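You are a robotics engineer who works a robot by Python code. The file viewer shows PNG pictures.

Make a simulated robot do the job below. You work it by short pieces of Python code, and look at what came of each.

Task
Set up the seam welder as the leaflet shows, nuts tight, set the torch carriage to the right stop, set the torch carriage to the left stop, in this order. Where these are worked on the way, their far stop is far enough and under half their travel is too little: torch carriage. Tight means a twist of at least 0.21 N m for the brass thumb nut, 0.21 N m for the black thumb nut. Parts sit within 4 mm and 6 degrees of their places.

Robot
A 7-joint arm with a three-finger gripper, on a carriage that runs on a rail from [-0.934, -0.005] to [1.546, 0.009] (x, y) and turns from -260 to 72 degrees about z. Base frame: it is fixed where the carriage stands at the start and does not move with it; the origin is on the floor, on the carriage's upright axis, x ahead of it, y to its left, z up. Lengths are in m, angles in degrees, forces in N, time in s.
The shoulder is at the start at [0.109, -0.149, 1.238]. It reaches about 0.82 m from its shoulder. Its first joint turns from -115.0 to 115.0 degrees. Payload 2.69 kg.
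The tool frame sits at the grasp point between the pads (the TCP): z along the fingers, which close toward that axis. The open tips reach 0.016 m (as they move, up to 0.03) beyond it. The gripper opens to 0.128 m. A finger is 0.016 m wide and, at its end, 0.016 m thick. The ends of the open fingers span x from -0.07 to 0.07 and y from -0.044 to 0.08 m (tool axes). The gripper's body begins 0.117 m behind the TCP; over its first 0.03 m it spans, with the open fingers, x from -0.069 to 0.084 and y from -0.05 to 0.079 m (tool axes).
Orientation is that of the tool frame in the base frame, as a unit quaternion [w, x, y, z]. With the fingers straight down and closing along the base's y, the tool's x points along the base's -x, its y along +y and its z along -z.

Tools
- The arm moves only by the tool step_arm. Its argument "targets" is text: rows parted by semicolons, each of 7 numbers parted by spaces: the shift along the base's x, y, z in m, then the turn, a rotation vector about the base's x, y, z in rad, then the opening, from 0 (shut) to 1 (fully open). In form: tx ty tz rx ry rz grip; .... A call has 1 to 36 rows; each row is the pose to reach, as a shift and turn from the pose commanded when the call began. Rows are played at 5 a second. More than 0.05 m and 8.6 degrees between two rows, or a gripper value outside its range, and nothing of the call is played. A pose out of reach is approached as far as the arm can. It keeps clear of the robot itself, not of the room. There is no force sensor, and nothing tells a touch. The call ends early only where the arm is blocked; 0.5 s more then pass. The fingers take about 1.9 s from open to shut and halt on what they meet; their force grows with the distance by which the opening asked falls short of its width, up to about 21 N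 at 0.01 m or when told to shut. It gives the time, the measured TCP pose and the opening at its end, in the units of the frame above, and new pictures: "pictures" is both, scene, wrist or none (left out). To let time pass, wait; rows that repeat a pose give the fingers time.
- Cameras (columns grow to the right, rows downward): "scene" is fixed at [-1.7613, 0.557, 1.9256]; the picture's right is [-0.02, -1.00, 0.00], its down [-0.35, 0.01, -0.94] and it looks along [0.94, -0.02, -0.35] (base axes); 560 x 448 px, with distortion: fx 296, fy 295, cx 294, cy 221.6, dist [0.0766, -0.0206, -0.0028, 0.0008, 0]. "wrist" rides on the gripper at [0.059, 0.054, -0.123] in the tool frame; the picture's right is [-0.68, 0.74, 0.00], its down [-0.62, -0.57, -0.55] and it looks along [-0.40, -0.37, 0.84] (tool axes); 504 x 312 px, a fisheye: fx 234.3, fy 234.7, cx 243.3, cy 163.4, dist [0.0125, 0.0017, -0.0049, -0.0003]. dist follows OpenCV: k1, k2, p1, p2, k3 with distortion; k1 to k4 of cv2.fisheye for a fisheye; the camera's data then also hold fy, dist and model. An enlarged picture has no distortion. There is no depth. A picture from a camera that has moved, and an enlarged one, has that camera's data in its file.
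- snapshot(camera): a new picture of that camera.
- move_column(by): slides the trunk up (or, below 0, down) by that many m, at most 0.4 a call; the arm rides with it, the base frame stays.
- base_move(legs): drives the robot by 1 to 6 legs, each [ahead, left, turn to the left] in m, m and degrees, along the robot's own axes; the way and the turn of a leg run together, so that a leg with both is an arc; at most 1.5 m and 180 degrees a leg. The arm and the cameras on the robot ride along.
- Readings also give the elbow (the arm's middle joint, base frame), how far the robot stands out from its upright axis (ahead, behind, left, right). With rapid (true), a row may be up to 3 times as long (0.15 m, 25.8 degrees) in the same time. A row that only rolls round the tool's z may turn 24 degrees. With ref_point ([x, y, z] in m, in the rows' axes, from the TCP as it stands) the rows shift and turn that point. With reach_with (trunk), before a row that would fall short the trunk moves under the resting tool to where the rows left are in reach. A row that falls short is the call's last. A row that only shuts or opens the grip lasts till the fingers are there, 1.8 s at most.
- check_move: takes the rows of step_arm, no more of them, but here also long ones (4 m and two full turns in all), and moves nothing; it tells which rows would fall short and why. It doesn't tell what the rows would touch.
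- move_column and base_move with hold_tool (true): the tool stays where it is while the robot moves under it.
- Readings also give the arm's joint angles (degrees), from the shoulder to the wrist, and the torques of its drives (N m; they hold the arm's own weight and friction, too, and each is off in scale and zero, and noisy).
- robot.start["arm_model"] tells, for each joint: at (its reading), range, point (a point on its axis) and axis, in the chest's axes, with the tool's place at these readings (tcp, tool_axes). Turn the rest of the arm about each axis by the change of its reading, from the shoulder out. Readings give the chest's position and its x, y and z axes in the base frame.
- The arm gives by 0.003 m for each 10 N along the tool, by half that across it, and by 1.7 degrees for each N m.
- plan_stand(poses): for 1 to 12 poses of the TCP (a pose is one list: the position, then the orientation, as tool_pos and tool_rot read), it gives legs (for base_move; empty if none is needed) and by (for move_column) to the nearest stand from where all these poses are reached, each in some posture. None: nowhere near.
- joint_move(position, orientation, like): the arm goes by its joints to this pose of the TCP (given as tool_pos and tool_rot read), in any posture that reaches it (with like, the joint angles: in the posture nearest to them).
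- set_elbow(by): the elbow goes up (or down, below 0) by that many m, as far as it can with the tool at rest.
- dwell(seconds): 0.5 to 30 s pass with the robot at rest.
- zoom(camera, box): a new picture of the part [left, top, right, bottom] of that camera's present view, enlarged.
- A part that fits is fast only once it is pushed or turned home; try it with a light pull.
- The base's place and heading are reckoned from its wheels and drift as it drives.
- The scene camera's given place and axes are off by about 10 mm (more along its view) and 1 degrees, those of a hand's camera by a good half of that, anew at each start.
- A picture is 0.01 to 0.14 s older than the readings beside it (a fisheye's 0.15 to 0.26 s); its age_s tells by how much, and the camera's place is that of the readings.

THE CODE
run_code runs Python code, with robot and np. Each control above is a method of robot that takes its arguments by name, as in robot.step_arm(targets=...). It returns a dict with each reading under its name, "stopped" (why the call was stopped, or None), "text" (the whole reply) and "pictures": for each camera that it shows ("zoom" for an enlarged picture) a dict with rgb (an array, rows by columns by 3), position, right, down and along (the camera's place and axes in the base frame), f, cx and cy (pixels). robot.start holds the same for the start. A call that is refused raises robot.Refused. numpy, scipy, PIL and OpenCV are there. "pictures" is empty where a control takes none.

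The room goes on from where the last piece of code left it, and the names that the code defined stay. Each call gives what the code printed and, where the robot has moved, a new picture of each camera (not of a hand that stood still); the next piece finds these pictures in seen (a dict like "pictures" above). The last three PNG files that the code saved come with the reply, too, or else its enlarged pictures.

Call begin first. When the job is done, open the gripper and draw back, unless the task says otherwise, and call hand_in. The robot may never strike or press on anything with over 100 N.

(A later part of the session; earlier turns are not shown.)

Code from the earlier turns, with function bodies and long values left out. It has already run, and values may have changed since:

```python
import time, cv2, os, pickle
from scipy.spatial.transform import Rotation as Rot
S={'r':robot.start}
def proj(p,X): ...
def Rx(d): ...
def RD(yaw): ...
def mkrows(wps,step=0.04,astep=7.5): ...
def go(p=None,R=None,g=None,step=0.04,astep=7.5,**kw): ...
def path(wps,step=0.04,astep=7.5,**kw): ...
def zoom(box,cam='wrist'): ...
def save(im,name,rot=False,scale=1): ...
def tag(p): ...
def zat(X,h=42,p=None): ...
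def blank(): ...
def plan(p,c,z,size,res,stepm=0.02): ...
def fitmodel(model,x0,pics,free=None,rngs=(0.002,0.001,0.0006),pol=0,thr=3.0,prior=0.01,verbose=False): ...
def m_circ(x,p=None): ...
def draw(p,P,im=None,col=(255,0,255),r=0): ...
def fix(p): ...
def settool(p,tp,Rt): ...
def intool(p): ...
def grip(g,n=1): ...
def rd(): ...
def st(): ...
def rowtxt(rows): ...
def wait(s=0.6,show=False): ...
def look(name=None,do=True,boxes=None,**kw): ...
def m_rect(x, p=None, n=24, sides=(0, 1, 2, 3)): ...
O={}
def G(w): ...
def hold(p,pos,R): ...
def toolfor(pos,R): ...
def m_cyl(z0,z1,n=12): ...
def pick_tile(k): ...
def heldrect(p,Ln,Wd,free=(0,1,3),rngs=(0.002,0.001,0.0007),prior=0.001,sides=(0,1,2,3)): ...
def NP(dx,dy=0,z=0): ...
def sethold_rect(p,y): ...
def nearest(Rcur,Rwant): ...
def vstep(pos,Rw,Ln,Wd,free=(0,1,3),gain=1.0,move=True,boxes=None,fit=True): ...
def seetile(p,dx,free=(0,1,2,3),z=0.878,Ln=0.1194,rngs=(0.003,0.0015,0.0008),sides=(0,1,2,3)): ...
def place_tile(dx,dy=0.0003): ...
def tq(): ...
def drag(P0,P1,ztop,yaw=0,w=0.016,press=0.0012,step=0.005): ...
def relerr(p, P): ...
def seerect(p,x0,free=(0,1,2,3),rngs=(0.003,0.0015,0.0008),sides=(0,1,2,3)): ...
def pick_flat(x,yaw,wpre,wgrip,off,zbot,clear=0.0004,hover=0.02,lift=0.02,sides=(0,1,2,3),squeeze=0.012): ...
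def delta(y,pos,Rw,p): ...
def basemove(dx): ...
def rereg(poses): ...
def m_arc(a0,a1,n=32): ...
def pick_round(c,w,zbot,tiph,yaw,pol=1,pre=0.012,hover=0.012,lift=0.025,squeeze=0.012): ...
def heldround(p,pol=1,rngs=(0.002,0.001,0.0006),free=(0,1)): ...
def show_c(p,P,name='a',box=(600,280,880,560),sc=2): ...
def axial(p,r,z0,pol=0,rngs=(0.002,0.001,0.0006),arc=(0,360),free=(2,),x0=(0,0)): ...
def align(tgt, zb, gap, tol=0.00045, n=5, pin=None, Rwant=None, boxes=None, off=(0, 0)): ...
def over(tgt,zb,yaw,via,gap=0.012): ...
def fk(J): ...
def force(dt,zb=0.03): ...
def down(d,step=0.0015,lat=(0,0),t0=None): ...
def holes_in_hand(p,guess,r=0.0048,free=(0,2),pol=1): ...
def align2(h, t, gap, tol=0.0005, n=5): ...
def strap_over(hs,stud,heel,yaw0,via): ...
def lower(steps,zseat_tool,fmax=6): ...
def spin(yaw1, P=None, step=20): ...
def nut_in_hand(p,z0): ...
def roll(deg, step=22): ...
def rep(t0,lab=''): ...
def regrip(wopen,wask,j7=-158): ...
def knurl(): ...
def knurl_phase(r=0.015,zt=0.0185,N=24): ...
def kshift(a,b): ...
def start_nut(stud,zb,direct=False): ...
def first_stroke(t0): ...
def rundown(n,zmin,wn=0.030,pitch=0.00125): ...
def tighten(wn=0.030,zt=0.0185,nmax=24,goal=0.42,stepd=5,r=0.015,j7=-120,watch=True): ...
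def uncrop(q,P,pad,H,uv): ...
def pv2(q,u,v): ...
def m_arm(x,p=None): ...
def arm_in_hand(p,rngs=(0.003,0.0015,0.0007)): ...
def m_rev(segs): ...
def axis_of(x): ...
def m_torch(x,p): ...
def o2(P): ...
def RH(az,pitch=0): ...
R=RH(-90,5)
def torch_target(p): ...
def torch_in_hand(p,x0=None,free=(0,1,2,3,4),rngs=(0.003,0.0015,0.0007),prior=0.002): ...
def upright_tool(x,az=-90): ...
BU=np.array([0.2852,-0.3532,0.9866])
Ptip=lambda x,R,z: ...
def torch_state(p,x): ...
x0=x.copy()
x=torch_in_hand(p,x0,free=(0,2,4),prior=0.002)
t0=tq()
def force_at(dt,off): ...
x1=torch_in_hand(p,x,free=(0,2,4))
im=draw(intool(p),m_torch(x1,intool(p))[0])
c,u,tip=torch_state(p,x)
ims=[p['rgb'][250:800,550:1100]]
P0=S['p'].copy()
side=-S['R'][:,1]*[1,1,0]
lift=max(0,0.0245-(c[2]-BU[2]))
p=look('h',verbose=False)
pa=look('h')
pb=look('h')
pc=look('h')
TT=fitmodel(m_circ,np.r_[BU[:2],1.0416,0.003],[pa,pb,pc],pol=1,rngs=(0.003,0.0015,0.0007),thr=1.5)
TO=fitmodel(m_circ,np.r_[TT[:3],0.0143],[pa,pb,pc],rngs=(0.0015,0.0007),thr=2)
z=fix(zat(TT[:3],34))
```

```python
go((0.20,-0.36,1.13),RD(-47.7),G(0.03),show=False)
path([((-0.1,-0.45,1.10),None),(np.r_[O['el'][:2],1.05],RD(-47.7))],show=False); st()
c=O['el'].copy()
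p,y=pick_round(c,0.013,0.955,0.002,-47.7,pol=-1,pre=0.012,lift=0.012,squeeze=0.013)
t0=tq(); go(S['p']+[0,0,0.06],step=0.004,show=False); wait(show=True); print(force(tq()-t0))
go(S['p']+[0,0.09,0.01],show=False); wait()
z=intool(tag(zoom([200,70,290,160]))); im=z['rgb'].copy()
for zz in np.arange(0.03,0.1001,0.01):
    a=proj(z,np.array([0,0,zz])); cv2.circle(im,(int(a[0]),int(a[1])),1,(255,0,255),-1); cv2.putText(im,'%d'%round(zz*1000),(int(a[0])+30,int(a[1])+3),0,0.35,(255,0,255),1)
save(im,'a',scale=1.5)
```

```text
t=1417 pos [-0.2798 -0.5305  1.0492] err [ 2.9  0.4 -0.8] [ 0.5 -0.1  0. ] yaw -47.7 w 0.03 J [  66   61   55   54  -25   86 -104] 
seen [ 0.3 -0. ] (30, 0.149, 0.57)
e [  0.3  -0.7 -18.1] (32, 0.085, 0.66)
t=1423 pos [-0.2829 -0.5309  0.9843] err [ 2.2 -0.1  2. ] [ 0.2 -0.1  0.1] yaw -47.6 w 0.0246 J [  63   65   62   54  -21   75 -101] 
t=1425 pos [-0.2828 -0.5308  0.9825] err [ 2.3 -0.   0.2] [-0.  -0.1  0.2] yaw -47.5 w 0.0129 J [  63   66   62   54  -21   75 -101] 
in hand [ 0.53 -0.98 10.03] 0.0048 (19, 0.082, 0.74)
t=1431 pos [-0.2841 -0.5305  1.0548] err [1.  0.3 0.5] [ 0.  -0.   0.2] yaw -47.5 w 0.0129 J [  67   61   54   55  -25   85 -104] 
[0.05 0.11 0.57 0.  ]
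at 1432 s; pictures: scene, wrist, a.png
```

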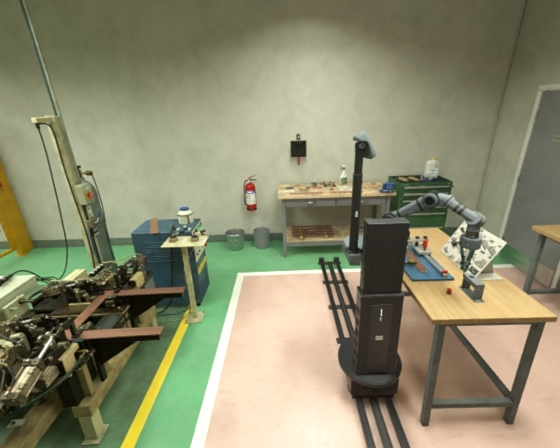

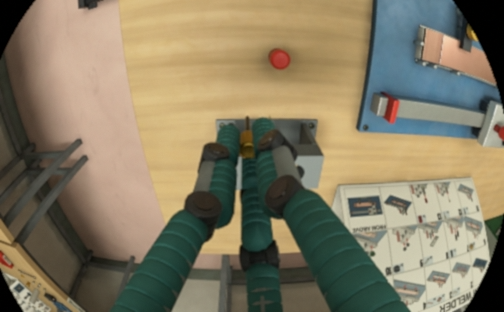

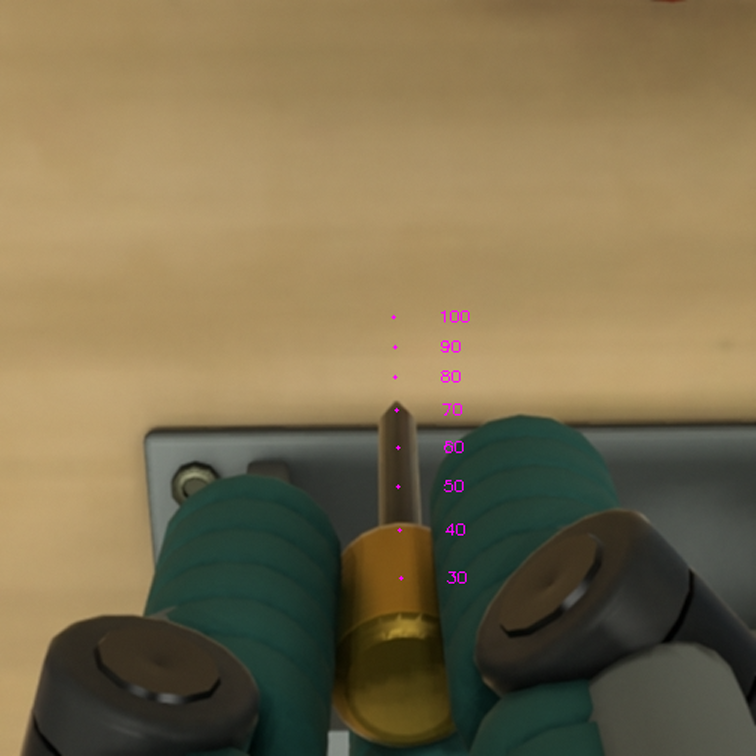

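```python
zb=0.072
over(TT,zb,-47.7,[(np.r_[-0.1,-0.40,1.16],None),(np.r_[0.25,-0.355,1.16],None)],gap=0.02); st()
wait(); p=look('h'); print(fitmodel(m_circ,TT,[p],free=[0,1],pol=1,thr=1.5)-TT,fitmodel.info)
p,e=align(TT,zb,0.002)
ims=[zoom([212,84,282,154])['rgb']]
f=lower([0.007,0.012,0.015],TT[2]+0.0275,fmax=4)
p=look('h'); print('head bottom',p['T']+p['RT']@[0,0,0.0275]); ims.append(zoom([200,90,296,186])['rgb'])
save(np.hstack(ims),'a',scale=0.9)
```

```text
t=1437 pos [ 0.2852 -0.3527  1.1345] err [ 1.  -0.8  1.2] [ 0.1 -0.2  0.1] yaw -47.6 w 0.0129 J [ -1  65  30  82 -23  81 -38] 
loc n=31+6 res 0.10 d [-0.97  0.27 -0.33] [-0.07  0.    0.16]
[-0.      0.0001  0.      0.    ] (48, 0.016, 1.0)
  align [ -0.45   0.2  -18.64] tilt [-0.07  0.17]
  align [-0.92  0.3  -0.01] tilt [-0.07  0.16]
  align [-0.9   0.33 -0.01] tilt [-0.07  0.17]
  align [ 0.72 -0.1   0.18] tilt [-0.09  0.16]
  align [-0.24 -0.14  0.32] tilt [-0.07  0.18]
  down 6.6 of 7.0, lag 0.6 F [-0.01  0.09  0.41 -0.01]
  down 12.0 of 12.0, lag 0.6 F [ 0.14 -0.14 -0.01 -0.01]
  down 14.1 of 15.0, lag 1.5 F [ 0.17 -0.06  0.23  0.  ]
  down 13.2 of 13.5, lag 1.8 F [ 0.49 -1.17  5.23  0.01]
  left to seat 0.3
loc n=27+3 res 0.12 d [-1.12 -0.46  0.44] [-0.04  0.06  0.03]
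head bottom [ 0.2832 -0.3516  1.042 ]
at 1453 s; pictures: scene, wrist, a.png
```

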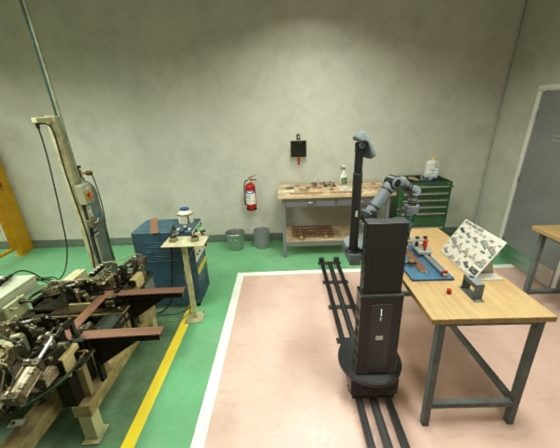

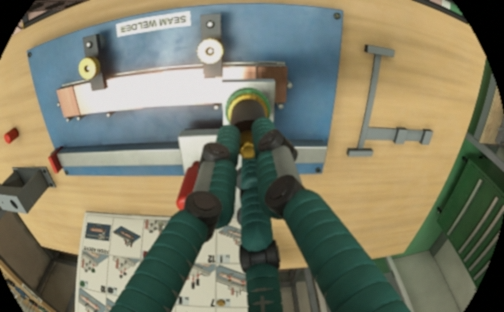

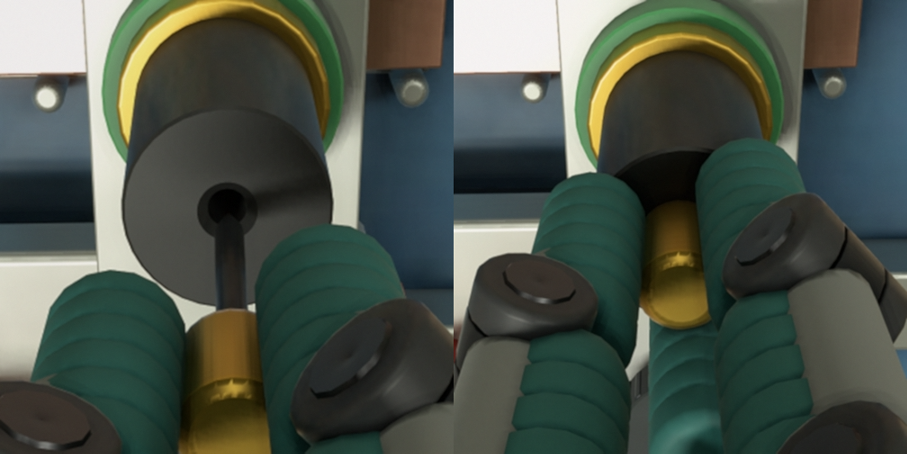

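```python
go(S['p']+[0,0,0.0012],show=False); grip(G(0.015),2); grip(G(0.024)); go(S['p']+[0,0,0.04],step=0.008,show=False); grip(G(0.06)); wait(); pa=look('h')
go(S['p'],RD(-120),show=False); wait(); pb=look('h')
EH=fitmodel(m_circ,np.r_[TT[:2],TT[2]+0.0175,0.005],[pa,pb],pol=0,rngs=(0.002,0.001,0.0006)); print('head',EH,fitmodel.info)
eh=fitmodel(m_cyl(1.045,1.054),np.r_[EH[:3],0.0065],[pa,pb],free=[0,1,3],rngs=(0.0015,0.0007)); print('head shaft',eh,fitmodel.info)
print('rim',fitmodel(m_circ,TO,[pa,pb],free=[0,1,2],rngs=(0.0015,0.0007),thr=2),fitmodel.info)
path([((0.20,-0.36,1.14),RD(-47.7),G(0.04)),((-0.15,-0.40,1.08),None),(np.r_[O['cap'][:2],0.97],None)],show=False); st()
p,y=pick_round(O['cap'].copy(),0.026,0.850,0.010,-47.7,pol=-1)
z0=S['H'][0][2]; xt=axial(p,0.0095,z0,-1); xb=axial(p,0.0128,z0+0.0336,0,arc=(0,80)); print(xt,xb)
q=intool(p); show_c(q,np.vstack([m_circ(xt[0])[0],m_circ(xb[0])[0]]),box=(600,300,880,600),sc=1.4);
```

```text
loc n=21+4 res 0.07 d [-1.12  0.55 -0.98] [0.11 0.04 0.05]
loc n=23+4 res 0.14 d [-2.36 -0.88  0.32] [-0.07  0.03 -0.07]
head [ 0.2829 -0.3515  1.058   0.0045] (89, 0.051, 0.78)
head shaft [ 0.2837 -0.3513  1.058   0.0064] (38, 0.025, 0.87)
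rim [ 0.284  -0.3519  1.0404  0.0149] (93, 0.064, 0.69)
t=1466 pos [-0.2376 -0.4068  0.9694] err [ 2.6  0.5 -0.6] [ 0.3 -0.2  0. ] yaw -47.7 w 0.0398 J [  38   98   52   82  -14   54 -102] 
seen [1.4 0. ] (48, 0.135, 0.6)
e [  0.3   0.6 -22.2] (42, 0.087, 0.67)
t=1472 pos [-0.2392 -0.4063  0.8911] err [2.3 0.2 1.1] [ 0.3 -0.2  0.1] yaw -47.6 w 0.0382 J [ 38  98  63  80 -11  44 -98] 
t=1474 pos [-0.2392 -0.4063  0.8911] err [2.3 0.2 1.1] [ 0.3 -0.2  0.1] yaw -47.6 w 0.0252 J [ 38  98  63  80 -11  44 -98] 
in hand [-0.6  -0.31  7.53] 0.0095 (19, 0.041, 0.68)
(array([0.    , 0.    , 0.0067, 0.0095]), (12, 0.134, 0.67)) (array([0.    , 0.    , 0.0399, 0.0128]), (32, 0.039, 1.0))
at 1476 s; pictures: scene, wrist, a.png
```

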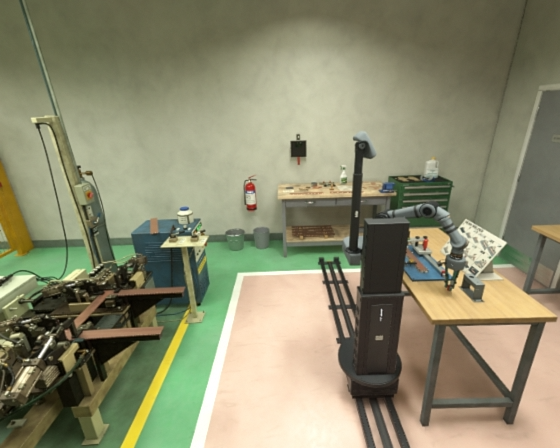

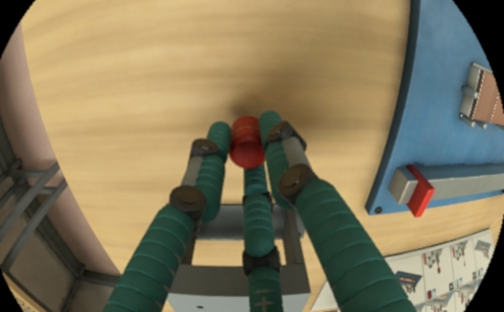

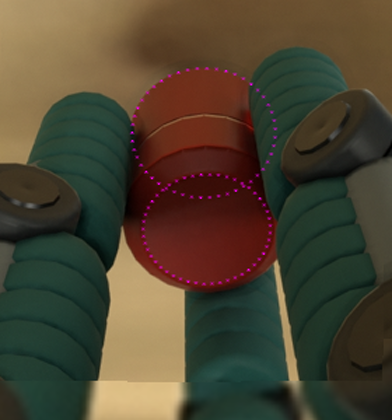

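```python
zb=0.0408; EHt=np.r_[0.2834,-0.3514,1.0583]
over(EHt,zb,-47.7,[(np.r_[-0.2,-0.40,1.05],None),(np.r_[-0.05,-0.38,1.15],None),(np.r_[0.25,-0.355,1.15],None)],gap=0.025); st()
p,e=align(EHt,zb,0.002); t0=tq()
for d in (0.006,0.006,0.004,0.002,0.0015,0.0015):
    dz,f=down(d,0.0012,t0=t0); print('     bottom %.1f above the torch'%((rd()[0][2]-zb-TT[2])*1000))
    if f[2]>5: break
    if np.hypot(*f[:2])>2: go(S['p']+np.r_[f[:2],0]*0.00018,show=False)
p=look('h'); print('cap bottom',p['T']+p['RT']@[0,0,zb]); print(axial(p,0.0128,0.0399,0,arc=(0,80)))
save(zoom([200,84,296,180])['rgb'],'a')
```

```text
t=1482 pos [ 0.2876 -0.3518  1.1241] err [ 4.2 -0.4  0. ] [ 0.2 -0.1 -0.1] yaw -47.8 w 0.0252 J [  0  63  30  83 -22  80 -38] 
  align [ -1.25   0.07 -22.19] tilt [-0.19 -0.01]
  align [ 0.42  0.3  -1.34] tilt [-0.2  -0.01]
  align [ 0.45  0.28 -0.21] tilt [-0.19 -0.01]
  align [-0.52  0.42 -0.17] tilt [-0.19 -0.  ]
  align [-0.61 -0.65 -0.09] tilt [-0.19 -0.01]
  down 5.3 of 6.0, lag 1.1 F [ 0.15 -0.09 -0.54  0.  ]
     bottom 13.5 above the torch
  down 6.5 of 6.0, lag 0.6 F [ 0.12 -0.21 -0.75  0.02]
     bottom 7.0 above the torch
  down 4.5 of 4.0, lag 0.1 F [ 0.17 -0.09 -0.66 -0.01]
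     bottom 2.5 above the torch
  down 0.6 of 2.0, lag 1.5 F [ 0.14 -0.18 -0.54  0.02]
     bottom 1.9 above the torch
  down 1.8 of 1.5, lag 1.2 F [ 0.33 -0.41  1.47  0.02]
     bottom 0.1 above the torch
  down 0.0 of 1.5, lag 2.7 F [ 0.37 -0.22  4.45  0.  ]
     bottom 0.1 above the torch
loc n=24+4 res 0.12 d [-0.94  0.7  -0.47] [ 0.01 -0.02 -0.  ]
cap bottom [ 0.2835 -0.3512  1.0409]
(array([0.    , 0.    , 0.0403, 0.0128]), (32, 0.071, 1.0))
at 1497 s; pictures: scene, wrist, a.png
```

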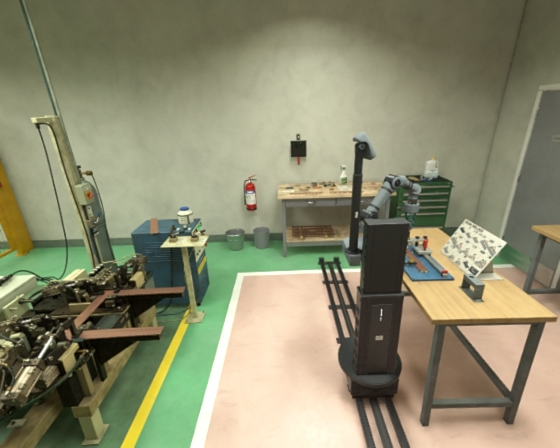

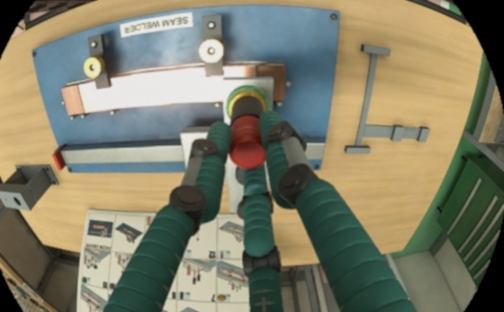

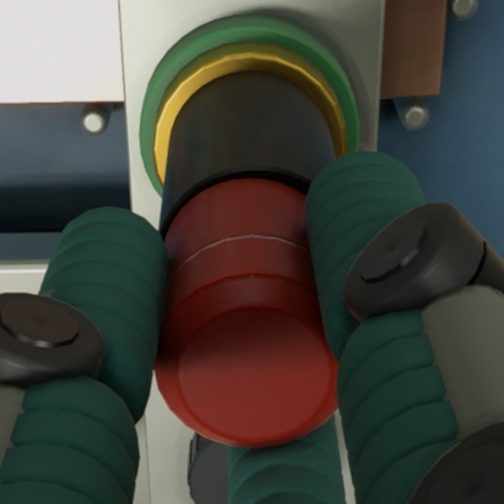

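```python
go(S['p']+[0,0,0.0012],show=False); grip(G(0.027),2); grip(G(0.038)); go(S['p']+[0,0,0.05],step=0.01,show=False); grip(1.0)
path([((0.25,-0.27,1.14),RD(-47.7)),((0.22,-0.25,1.04),Rx(-30)@RD(-47.7))],show=False); wait(show=True); p=look('fin0')
z=fix(zat(np.array([0.27,-0.36,0.965]),85)); save(z['rgb'],'a',rot=True,scale=1.8)
```

```text
t=1504 pos [ 0.2231 -0.2514  1.0398] err [ 3.1 -1.4 -0.2] [ 0.4  0.1 -0.2] yaw -43.9 w 0.1277 J [-62 113  30 118 -72  24  52] 
loc n=35+0 res 0.11 d [-0.82  0.67 -0.89] [0.01 0.07 0.08]
at 1504 s; pictures: scene, wrist, a.png
```

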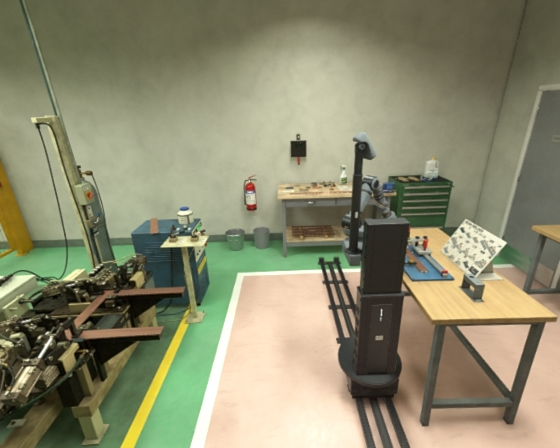

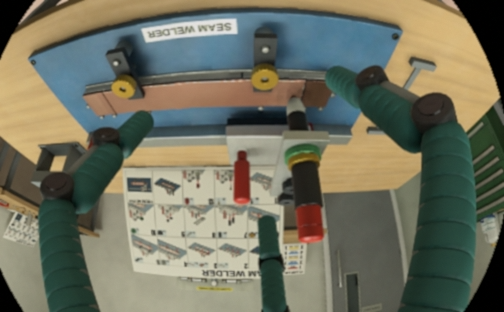

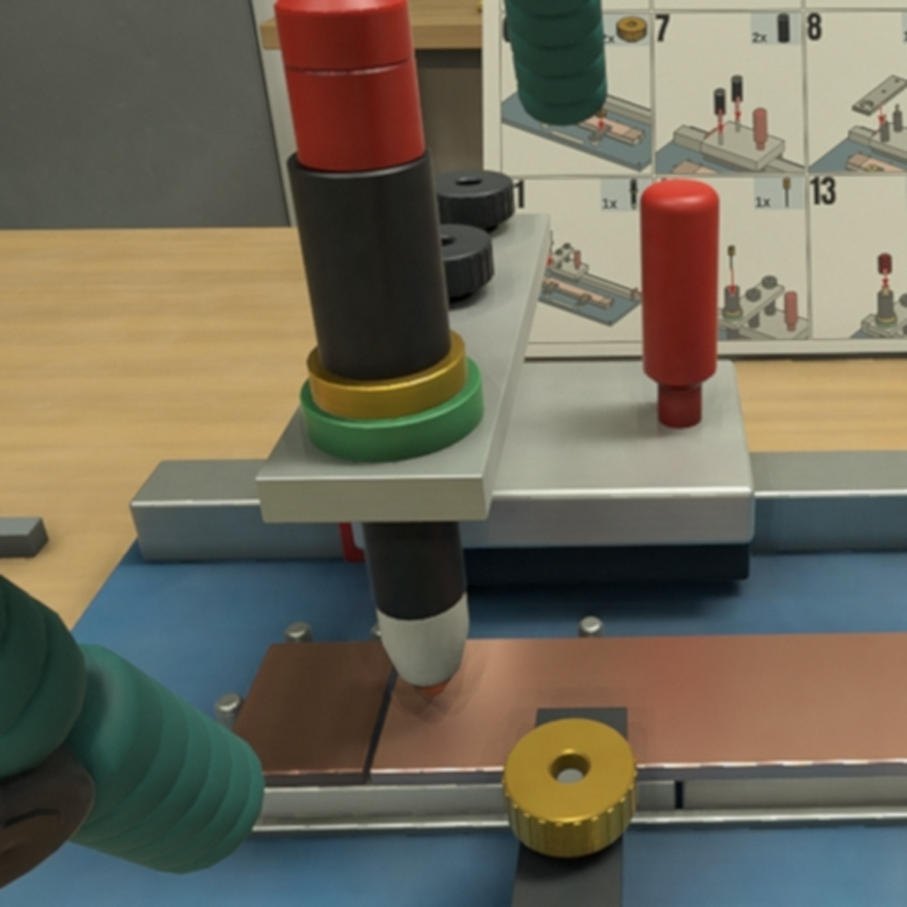

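```python
print(O['handle'],O['car'])
st()
```

```text
[ 0.216  -0.4587  1.      0.0127] [ 0.2573 -0.4578  0.9134  0.0065  0.      0.      0.126   0.0909]
t=1504 pos [ 0.2231 -0.2514  1.0398] err [ 3.1 -1.4 -0.2] [ 0.4  0.1 -0.2] yaw -43.9 w 0.1277 J [-62 113  30 118 -72  24  52]
at 1504 s; pictures: none, as the robot has not moved
```

```python
path([((0.21,-0.25,1.15),S['R'],1,0.03),((0.20,-0.27,1.16),RD(-30),1,0.03)],show=False)
go((0.205,-0.43,1.15),RD(-30),1,step=0.03,show=False); wait()
st()
p=look('h1'); print(p['T'])
x=fitmodel(m_cyl(0.96,0.99),O['handle'],[p],free=[0,1],rngs=(0.004,0.002,0.001)); print(x,fitmodel.info)
ph=p
save(p['rgb'] if 'rgb' in p else p['im'],'a')
blank()
```

```text
t=1509 pos [ 0.2082 -0.4297  1.1505] err [3.2 0.3 0.5] [ 0.1 -0.  -0.3] yaw -30.3 w 0.1277 J [  9  67  34  69 -27  92 -73] 
loc n=30+3 res 0.10 d [-1.58 -1.05 -0.85] [0.11 0.08 0.08]
[ 0.2066 -0.4307  1.1496]
[ 0.2135 -0.4582  1.      0.0127] (24, 0.029, 1.0)
at 1509 s; pictures: scene, wrist
```

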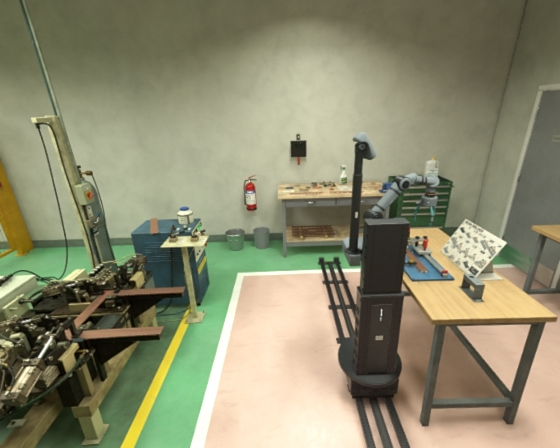

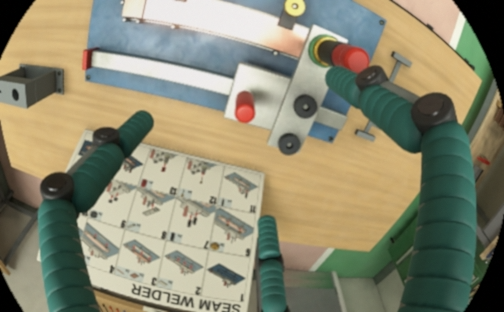

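```python
print(ph.keys())
save(ph['rgb'],'a')
print(S['r']['text'])
```

```text
dict_keys(['position', 'right', 'down', 'along', 'f', 'cx', 'cy', 'fy', 'dist', 'model', 'age_s', 'rgb', 'tp', 'tq', 'cp', 'cR', 'J', 'ok', 'sc', 'raw', 'C0', 'R0', 'T', 'RT', 'gray'])
time: 1509.1
tool_pos: [0.2071, -0.4298, 1.1505]
tool_rot: [0.0, 0.261, 0.965, 0.001]
gripper_width: 0.1277
joint angles: [8.6, 67.3, 33.6, 69.4, -27.2, 92.1, -72.6]
joint torques: [0.44, 0.4, -14.45, -5.62, -0.05, -0.22, -0.06]
elbow: [0.1459, -0.2057, 1.4481]
trunk travel left (down, up): [-0.846, 0.144]
robot x, y, heading: [-0.1174, -0.0023, 0.6]
stands out: [1.873, 1.028, 0.222, 0.513]
chest position: [-0.1165, -0.0005, 1.2274]
chest axes: [[0.9999, 0.0105, 0.0], [-0.0105, 0.9999, -0.0002], [0.0, 0.0002, 1.0]]
at 1509 s; pictures: a.png
```

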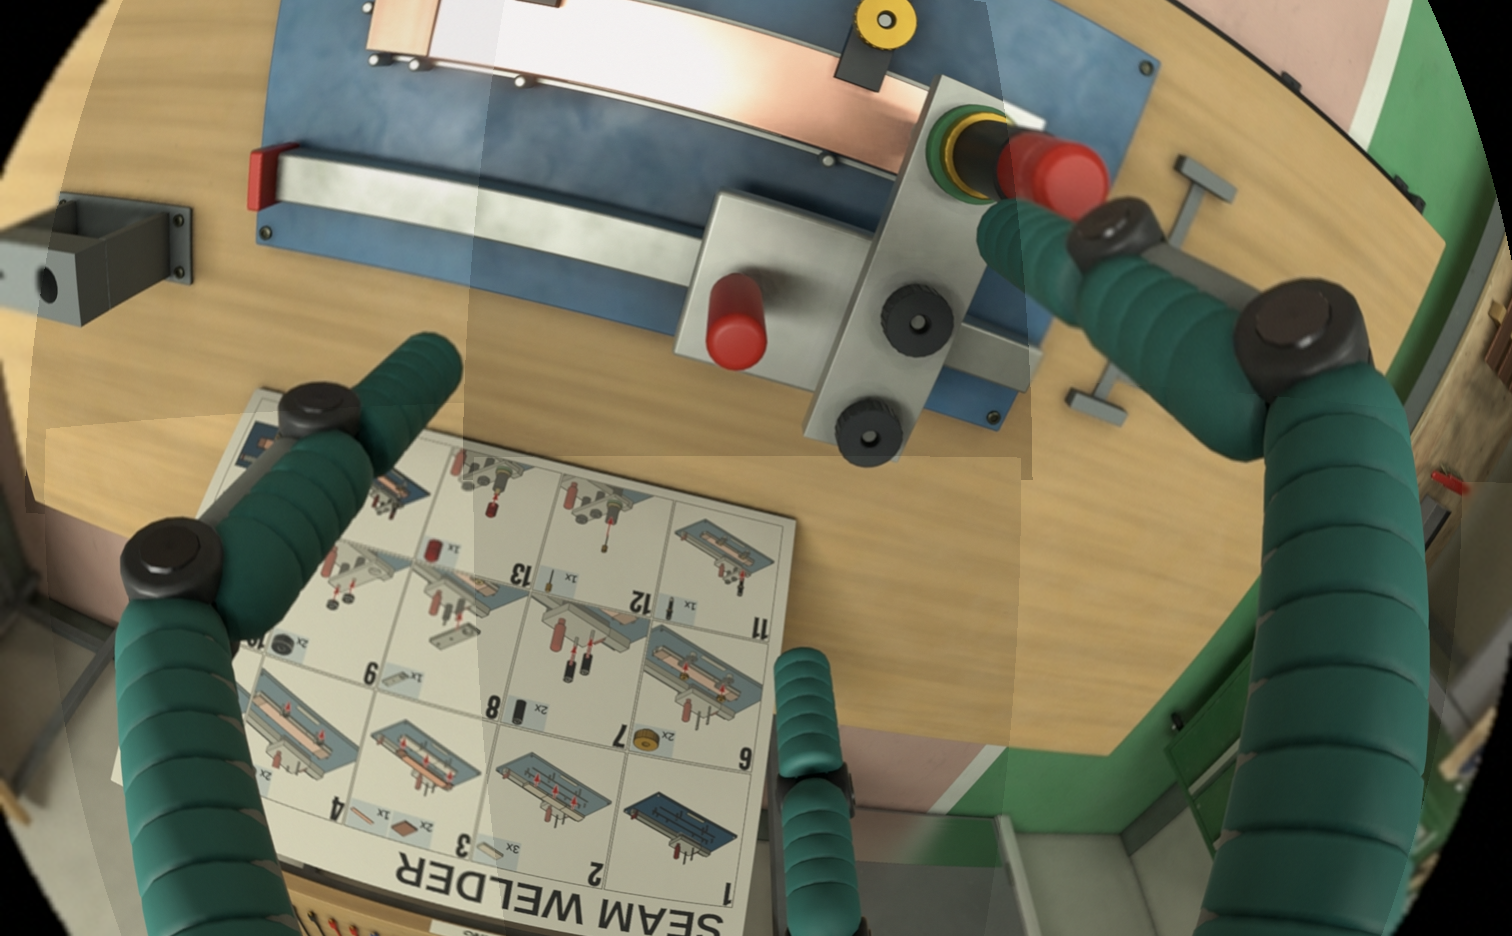

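```python
H=np.array([0.2135,-0.4582])
grip(G(0.046),1)
go((0.2119,-0.4575,1.06),RD(-30),G(0.046),step=0.02,show=False); wait(); st()
p=look('h2'); print(p['T'])
x=fitmodel(m_cyl(0.95,0.99),[H[0],H[1],1,0.0127],[p],free=[0,1],rngs=(0.003,0.002,0.001)); print(x,fitmodel.info)
ph2=p
save(p['rgb'],'a'); blank()
```

```text
t=1513 pos [ 0.2124 -0.4579  1.0605] err [ 0.5 -0.4  0.5] [ 0.1 -0.  -0.3] yaw -30.3 w 0.0456 J [  7  69  45  69 -22  77 -67] 
loc n=27+1 res 0.10 d [ 0.21 -0.4  -0.83] [0.05 0.03 0.04]
[ 0.2126 -0.4583  1.0597]
[ 0.2134 -0.4579  1.      0.0127] (24, 0.019, 1.0)
at 1513 s; pictures: scene, wrist
```

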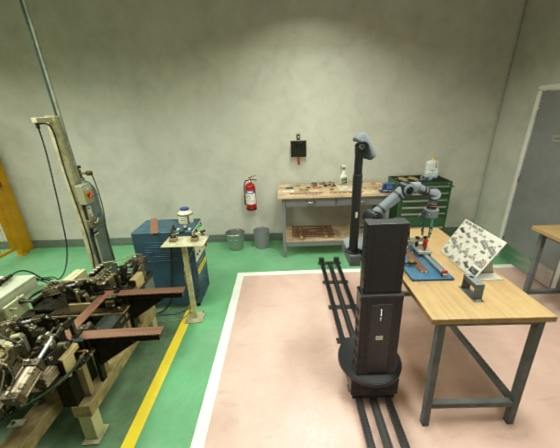

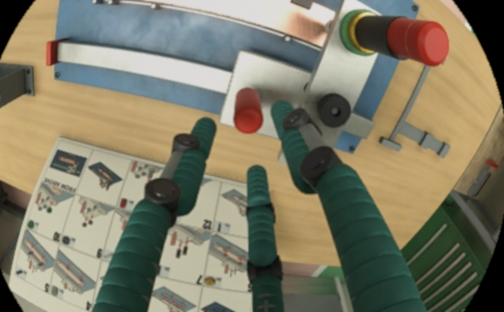

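```python
go((0.2127,-0.4575,1.02),step=0.012,show=False); wait(); t0=tq()
go((0.2127,-0.4575,0.992),step=0.008,show=False); wait(); st(); print(force(tq()-t0))
rows=mkrows([(S['p']+np.array([-0.27,-0.0017,0]),None,None)],0.03)
print(robot.check_move(targets=rowtxt(rows))['text'])
p=look('h3'); print(p['T'])
x=fitmodel(m_cyl(0.925,0.955),[H[0],H[1],1,0.0127],[p],free=[0,1],rngs=(0.002,0.001)); print(x,fitmodel.info)
ph3=p
save(p['rgb'],'a'); blank()
```

```text
t=1516 pos [ 0.2146 -0.4565  0.9915] err [ 1.9  1.  -0.5] [ 0.1 -0.  -0.3] yaw -30.3 w 0.0456 J [  0  76  56  67 -18  67 -64] 
[ 0.02  0.02 -0.01 -0.  ]
every row is in reach
loc n=20+1 res 0.10 d [-0.99 -1.16  0.21] [-0.02  0.05  0.03]
[ 0.2136 -0.4576  0.9917]
[ 0.2134 -0.4575  1.      0.0127] (24, 0.037, 0.71)
at 1516 s; pictures: scene, wrist
```

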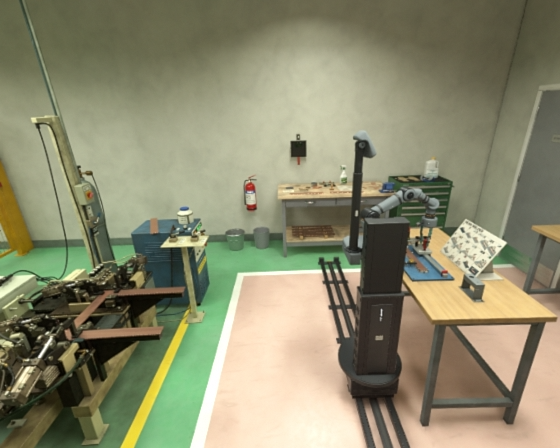

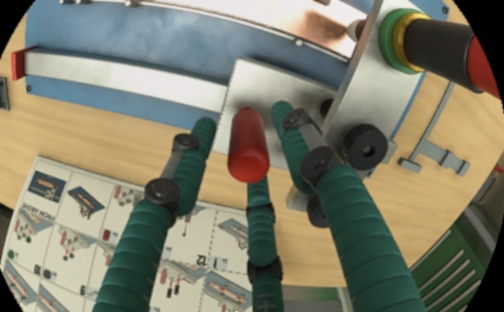

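```python
grip(G(0.021),1); wait(); st()
t0=tq(); P0=S['p'].copy()
u=np.array([np.cos(np.radians(0.37)),np.sin(np.radians(0.37)),0])
path([(P0-u*0.004,None,None,0.002),(P0-u*0.036,None,None,0.004),(P0-u*0.04,None,None,0.002)],show=False); wait(); st(); print(force(tq()-t0))
p=look('h4'); print(p['T'])
ph4=p
save(p['rgb'],'a'); blank()
```

```text
t=1518 pos [ 0.2153 -0.4599  0.9927] err [ 2.6 -2.4  0.7] [-0.  -0.1 -0.3] yaw -30.3 w 0.0255 J [  0  76  56  67 -18  67 -64] 
t=1521 pos [ 0.1773 -0.459   0.9909] err [ 4.6 -1.3 -1.1] [-0.1 -0.3 -0. ] yaw -30.0 w 0.0255 J [  0  82  54  70 -17  65 -69] 
[ 4.09 -0.83 -1.96 -0.04]
loc n=17+1 res 0.09 d [-0.9   0.33  0.78] [-0.1  -0.01  0.07]
[ 0.1764 -0.4587  0.9917]
at 1521 s; pictures: scene, wrist
```

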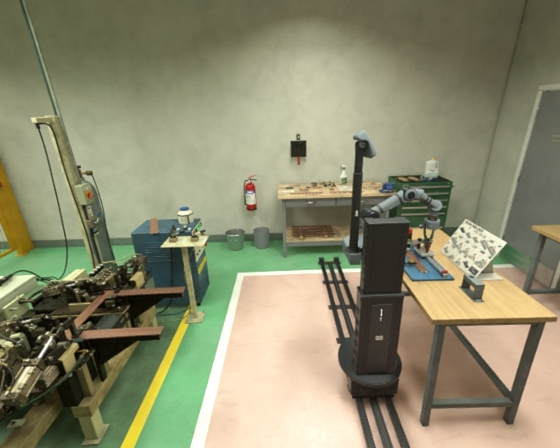

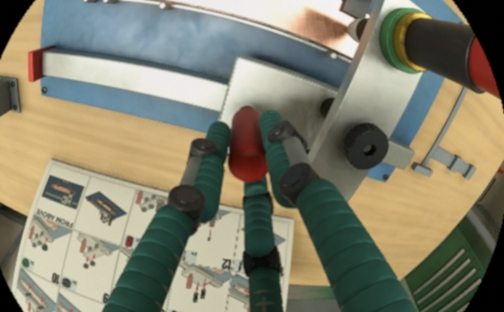

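```python
def slide(d0,d1,v=0.005):
    s=np.sign(d1-d0)
    path([(P0-u*(d0+s*0.004),None,None,0.002),(P0-u*(d1-s*0.004),None,None,v),(P0-u*d1,None,None,0.002)],show=False); wait(); st(); f=force(tq()-t0); print(' F',f); return f
d=0.04
for d1 in (0.07,0.10,0.14,0.18):
    f=slide(d,d1); d=d1
    if np.linalg.norm(f[:3])>18: break
p=look('h5'); print(p['T'])
ph5=p
save(p['rgb'],'a'); blank()
```

```text
t=1524 pos [ 0.1461 -0.4579  0.9924] err [3.4 0.  0.4] [-0.1 -0.2 -0. ] yaw -30.0 w 0.0255 J [  0  85  53  73 -17  63 -72] 
 F [ 4.3  -1.09 -1.19  0.01]
t=1526 pos [ 0.1172 -0.4584  0.9925] err [ 4.5 -0.3  0.5] [ 0.1 -0.1  0.2] yaw -29.8 w 0.0255 J [  1  87  52  74 -16  62 -75] 
 F [ 4.49 -1.28 -0.98 -0.03]
t=1530 pos [ 0.0774 -0.4599  0.9912] err [ 4.7 -1.5 -0.8] [ 0.2 -0.2  0.2] yaw -29.8 w 0.0255 J [  3  90  52  76 -16  61 -80] 
 F [ 4.74  0.6   1.94 -0.04]
t=1533 pos [ 0.0377 -0.4591  0.9923] err [ 5.  -0.4  0.3] [ 0.2 -0.2  0.2] yaw -29.8 w 0.0255 J [  6  93  51  78 -16  60 -85] 
 F [ 4.95  0.34 -0.64 -0.06]
loc n=12+3 res 0.08 d [-1.08 -0.58 -0.5 ] [ 0.06 -0.    0.1 ]
[ 0.0366 -0.4597  0.9918]
at 1533 s; pictures: scene, wrist
```

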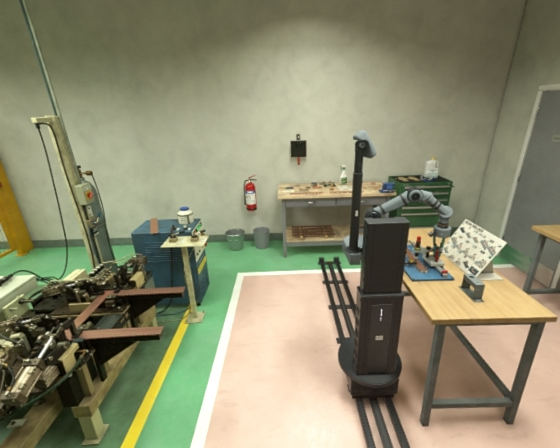

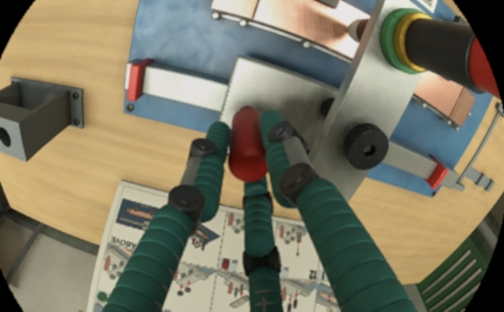

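```python
for d1 in (0.215,0.25):
    f=slide(d,d1); d=d1
    if np.linalg.norm(f[:3])>15: break
for k in range(12):
    if np.linalg.norm(f[:3])>14: break
    d+=0.002; x0=rd()[0][0]
    go(P0-u*d,step=0.001,show=False); wait(); f=force(tq()-t0); print('d %.3f moved %.1f x %.4f'%(d,(x0-rd()[0][0])*1000,rd()[0][0]),f)
st()
p=look('h6'); print(p['T'])
ph6=p
save(p['rgb'],'a'); blank()
```

```text
t=1536 pos [ 0.0032 -0.4607  0.9917] err [ 5.5 -1.8 -0.3] [ 0.2 -0.2  0.2] yaw -29.8 w 0.0255 J [  9  95  51  78 -16  60 -89] 
 F [ 4.98 -1.51 -0.36 -0.02]
t=1539 pos [-0.0329 -0.4604  0.9916] err [ 4.4 -1.3 -0.4] [ 0.2 -0.2  0.1] yaw -29.9 w 0.0255 J [ 12  96  51  78 -16  60 -94] 
 F [ 5.2  -1.35 -0.31 -0.03]
d 0.252 moved 0.7 x -0.0336 [ 4.94  0.48 -0.37 -0.02]
d 0.254 moved 2.5 x -0.0361 [ 5.09  0.4  -0.39 -0.03]
d 0.256 moved 1.8 x -0.0379 [ 5.19 -1.43 -0.65  0.  ]
d 0.258 moved 2.0 x -0.0399 [ 5.23 -1.48 -0.41 -0.01]
d 0.260 moved 2.2 x -0.0421 [ 4.89  0.42 -0.27 -0.03]
d 0.262 moved 0.4 x -0.0425 [ 6.06 -1.28 -0.8  -0.02]
d 0.264 moved 0.1 x -0.0426 [ 9.08 -1.62 -0.14 -0.02]
d 0.266 moved 0.1 x -0.0427 [11.66 -0.24  0.29 -0.01]
d 0.268 moved 0.2 x -0.0429 [14.73 -0.64  0.45 -0.03]
t=1550 pos [-0.0429 -0.4607  0.9909] err [12.4 -1.4 -1.1] [ 0.1 -1.   0.2] yaw -29.8 w 0.0262 J [ 14  96  51  78 -15  60 -96] 
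loc n=11+3 res 0.11 d [-1.36  0.54  0.8 ] [ 0.04  0.06 -0.06]
[-0.0442 -0.4601  0.9917]
at 1550 s; pictures: scene, wrist
```

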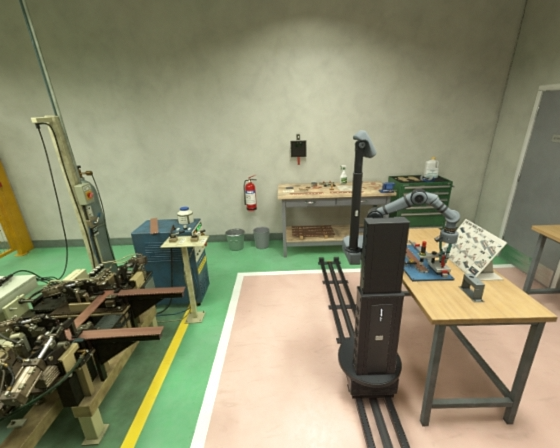

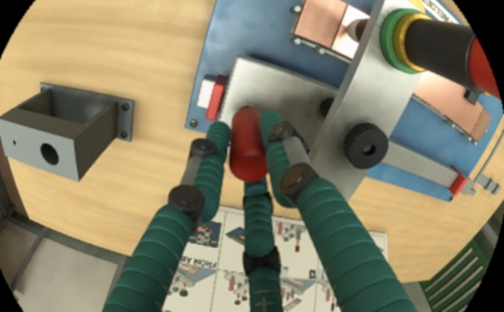

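```python
save(ph6['rgb'],'a')
save(ph6['rgb'][120:460,520:860],'b',scale=3)
```

```text
at 1550 s; pictures: a.png, b.png
```

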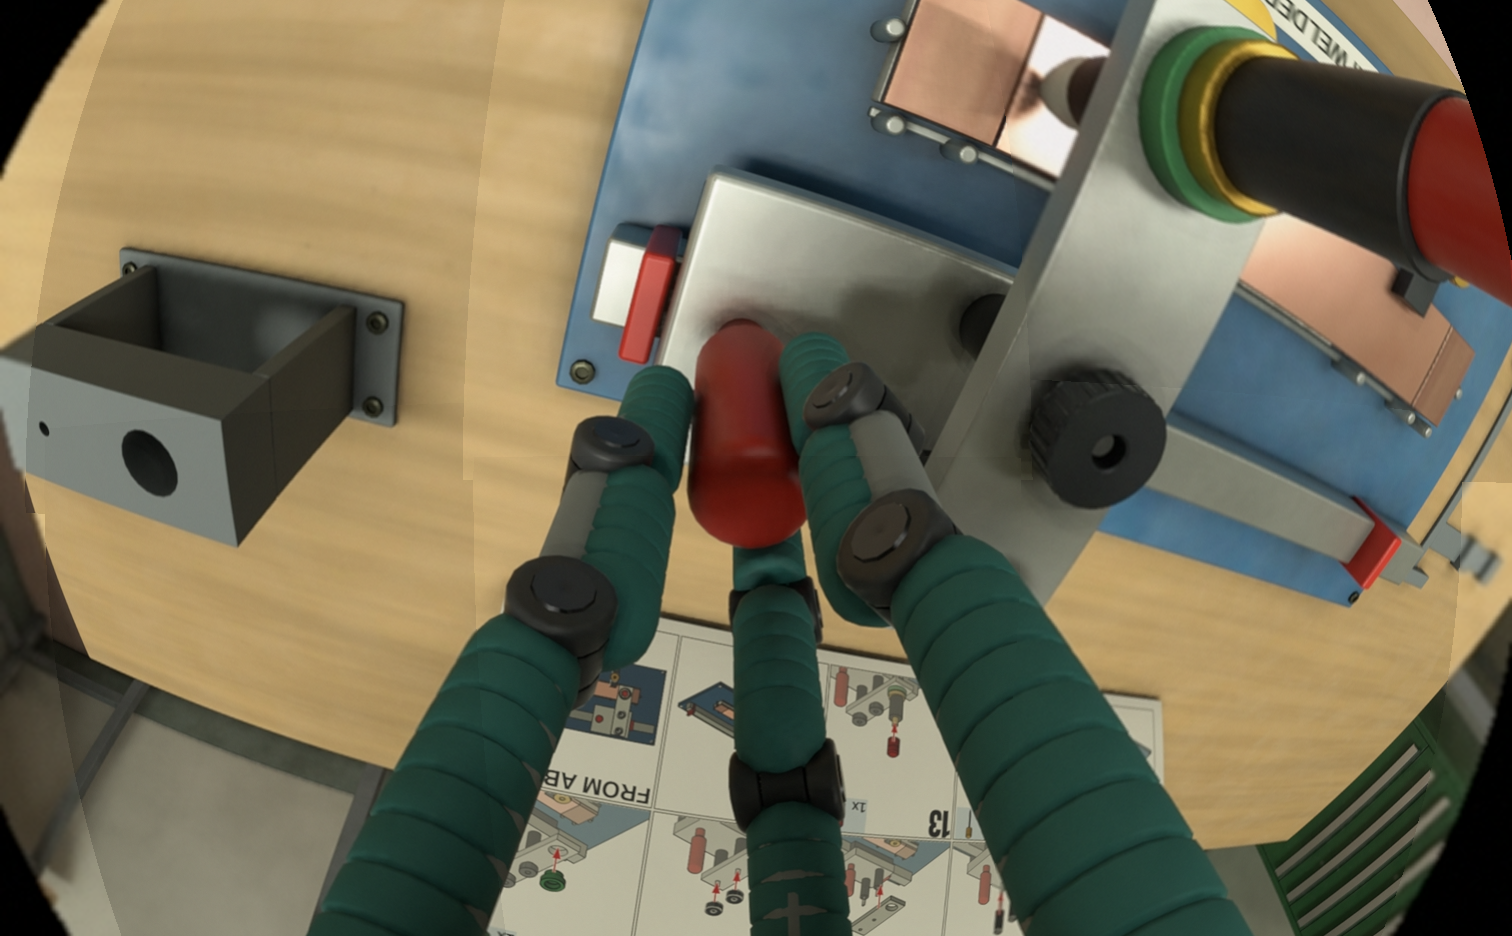

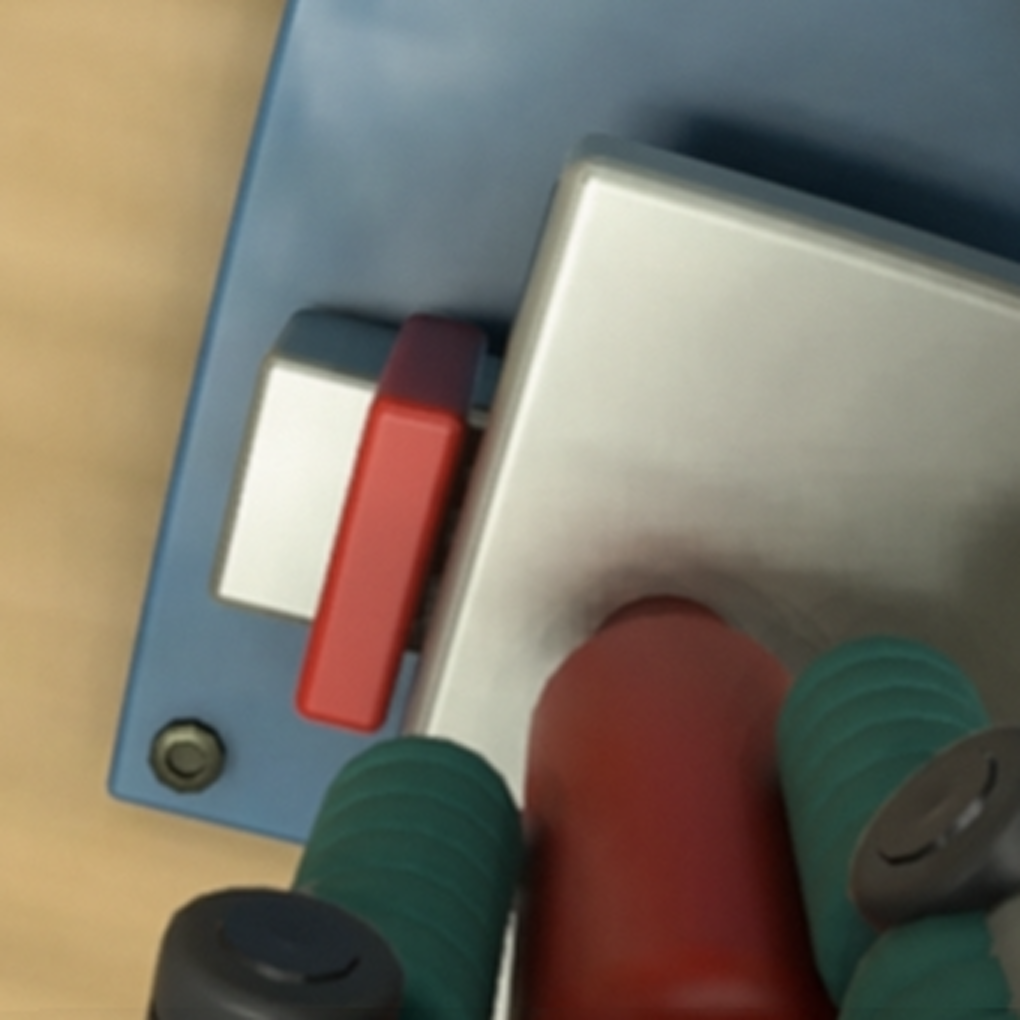

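```python
a=ph3['rgb'][0:320,1000:1512]; b=ph6['rgb'][0:320,1000:1512]
save(np.vstack([a,b]),'a',scale=2)
```

```text
at 1550 s; pictures: a.png
```

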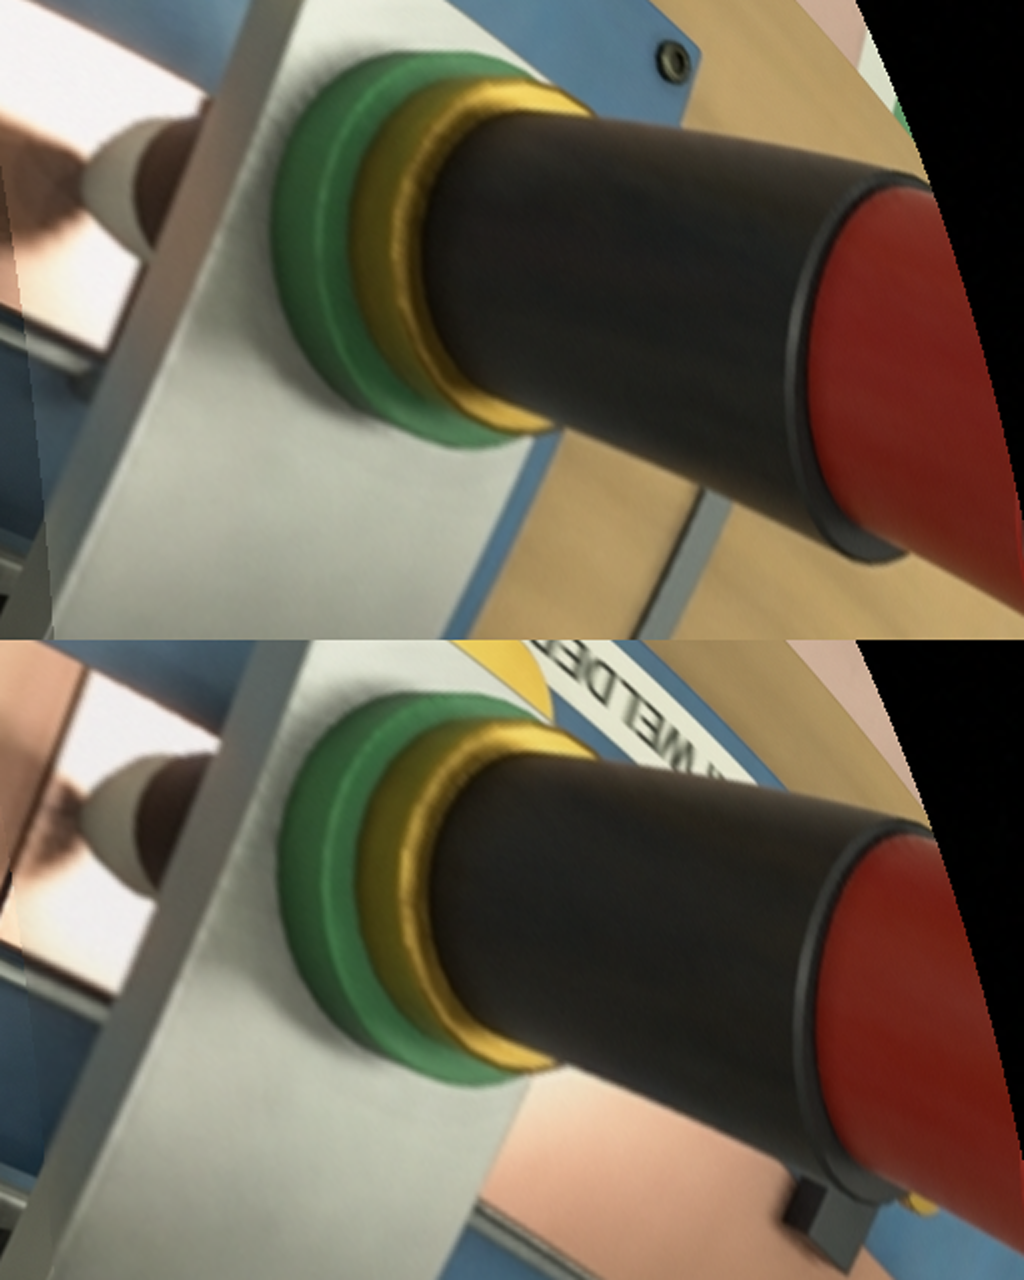

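```python
ims=[]
for z in (0.90,):
    for p_,c in ((ph5,(-0.07,-0.46)),(ph6,(-0.07,-0.46))):
        ims.append(plan(p_,c,z,(0.1,0.1) if False else 0.1,0.0002,0.01))
save(np.hstack(ims),'a')
for z in (0.895,0.9,0.905,0.91):
    x=fitmodel(m_rect,[-0.072,-0.460,z,np.radians(0.37),0,0,0.008,0.04],[ph4,ph5,ph6],free=[0,1,2,6,7],rngs=(0.003,0.0015,0.0008)); print(np.round(x,4),fitmodel.info)
xc=fitmodel(lambda x,q:m_rect(x,sides=(1,2)),[0.2573-0.26,-0.4595,0.9134,0.0065,0,0,0.126,0.0909],[ph6],free=[0,1]); print(xc,fitmodel.info)
xc0=fitmodel(lambda x,q:m_rect(x,sides=(1,2)),[0.2573-0.003,-0.4578,0.9134,0.0065,0,0,0.126,0.0909],[ph3],free=[0,1]); print(xc0,fitmodel.info)
```

```text
Traceback (most recent call last):
  File "code142", line 4, in <module>
    ims.append(plan(p_,c,z,(0.1,0.1) if False else 0.1,0.0002,0.01))
               ~~~~^^^^^^^^^^^^^^^^^^^^^^^^^^^^^^^^^^^^^^^^^^^^^^^^
  File "code21", line 21, in plan
    def plan(p,c,z,size,res,stepm=0.02): return grid(ortho(p,c,z,size,res),c,size,res,stepm)
                                                     ~~~~~^^^^^^^^^^^^^^^^
  File "code15", line 7, in ortho
    nx,ny=int(round(size[0]/res)),int(round(size[1]/res))
                    ~~~~^^^
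TypeError: 'float' object is not subscriptable
at 1550 s; pictures: none, as the robot has not moved
```

```python
ims=[]
for p_,c in ((ph5,(-0.07,-0.46)),(ph6,(-0.07,-0.46)),(ph6,(0.325,-0.458))):
    ims.append(plan(p_,c,0.90,(0.1,0.1),0.0002,0.01))
save(np.hstack(ims),'a')
for z in (0.895,0.9,0.905,0.91):
    x=fitmodel(m_rect,[-0.072,-0.460,z,np.radians(0.37),0,0,0.008,0.04],[ph4,ph5,ph6],free=[0,1,2,6,7],rngs=(0.003,0.0015,0.0008)); print(np.round(x,4),fitmodel.info)
xc=fitmodel(lambda x,q:m_rect(x,sides=(1,2)),[0.2573-0.26,-0.4595,0.9134,0.0065,0,0,0.126,0.0909],[ph6],free=[0,1]); print(xc,fitmodel.info)
xc0=fitmodel(lambda x,q:m_rect(x,sides=(1,2)),[0.2573-0.003,-0.4578,0.9134,0.0065,0,0,0.126,0.0909],[ph3],free=[0,1]); print(xc0,fitmodel.info)
```

```text
[-0.0715 -0.4604  0.894   0.0065  0.      0.      0.0098  0.0383] (104, 0.08, 0.65)
[-0.0721 -0.4613  0.9006  0.0065  0.      0.      0.0132  0.0405] (144, 0.071, 0.77)
[-0.0737 -0.462   0.9005  0.0065  0.      0.      0.0101  0.0391] (136, 0.07, 0.68)
[-0.0743 -0.4605  0.9087  0.0065  0.      0.      0.0083  0.035 ] (257, 0.086, 0.8)
[-0.0015 -0.4595  0.9134  0.0065  0.      0.      0.126   0.0909] (34, 0.033, 1.0)
[ 0.2536 -0.4593  0.9134  0.0065  0.      0.      0.126   0.0909] (41, 0.047, 0.88)
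at 1550 s; pictures: a.png
```

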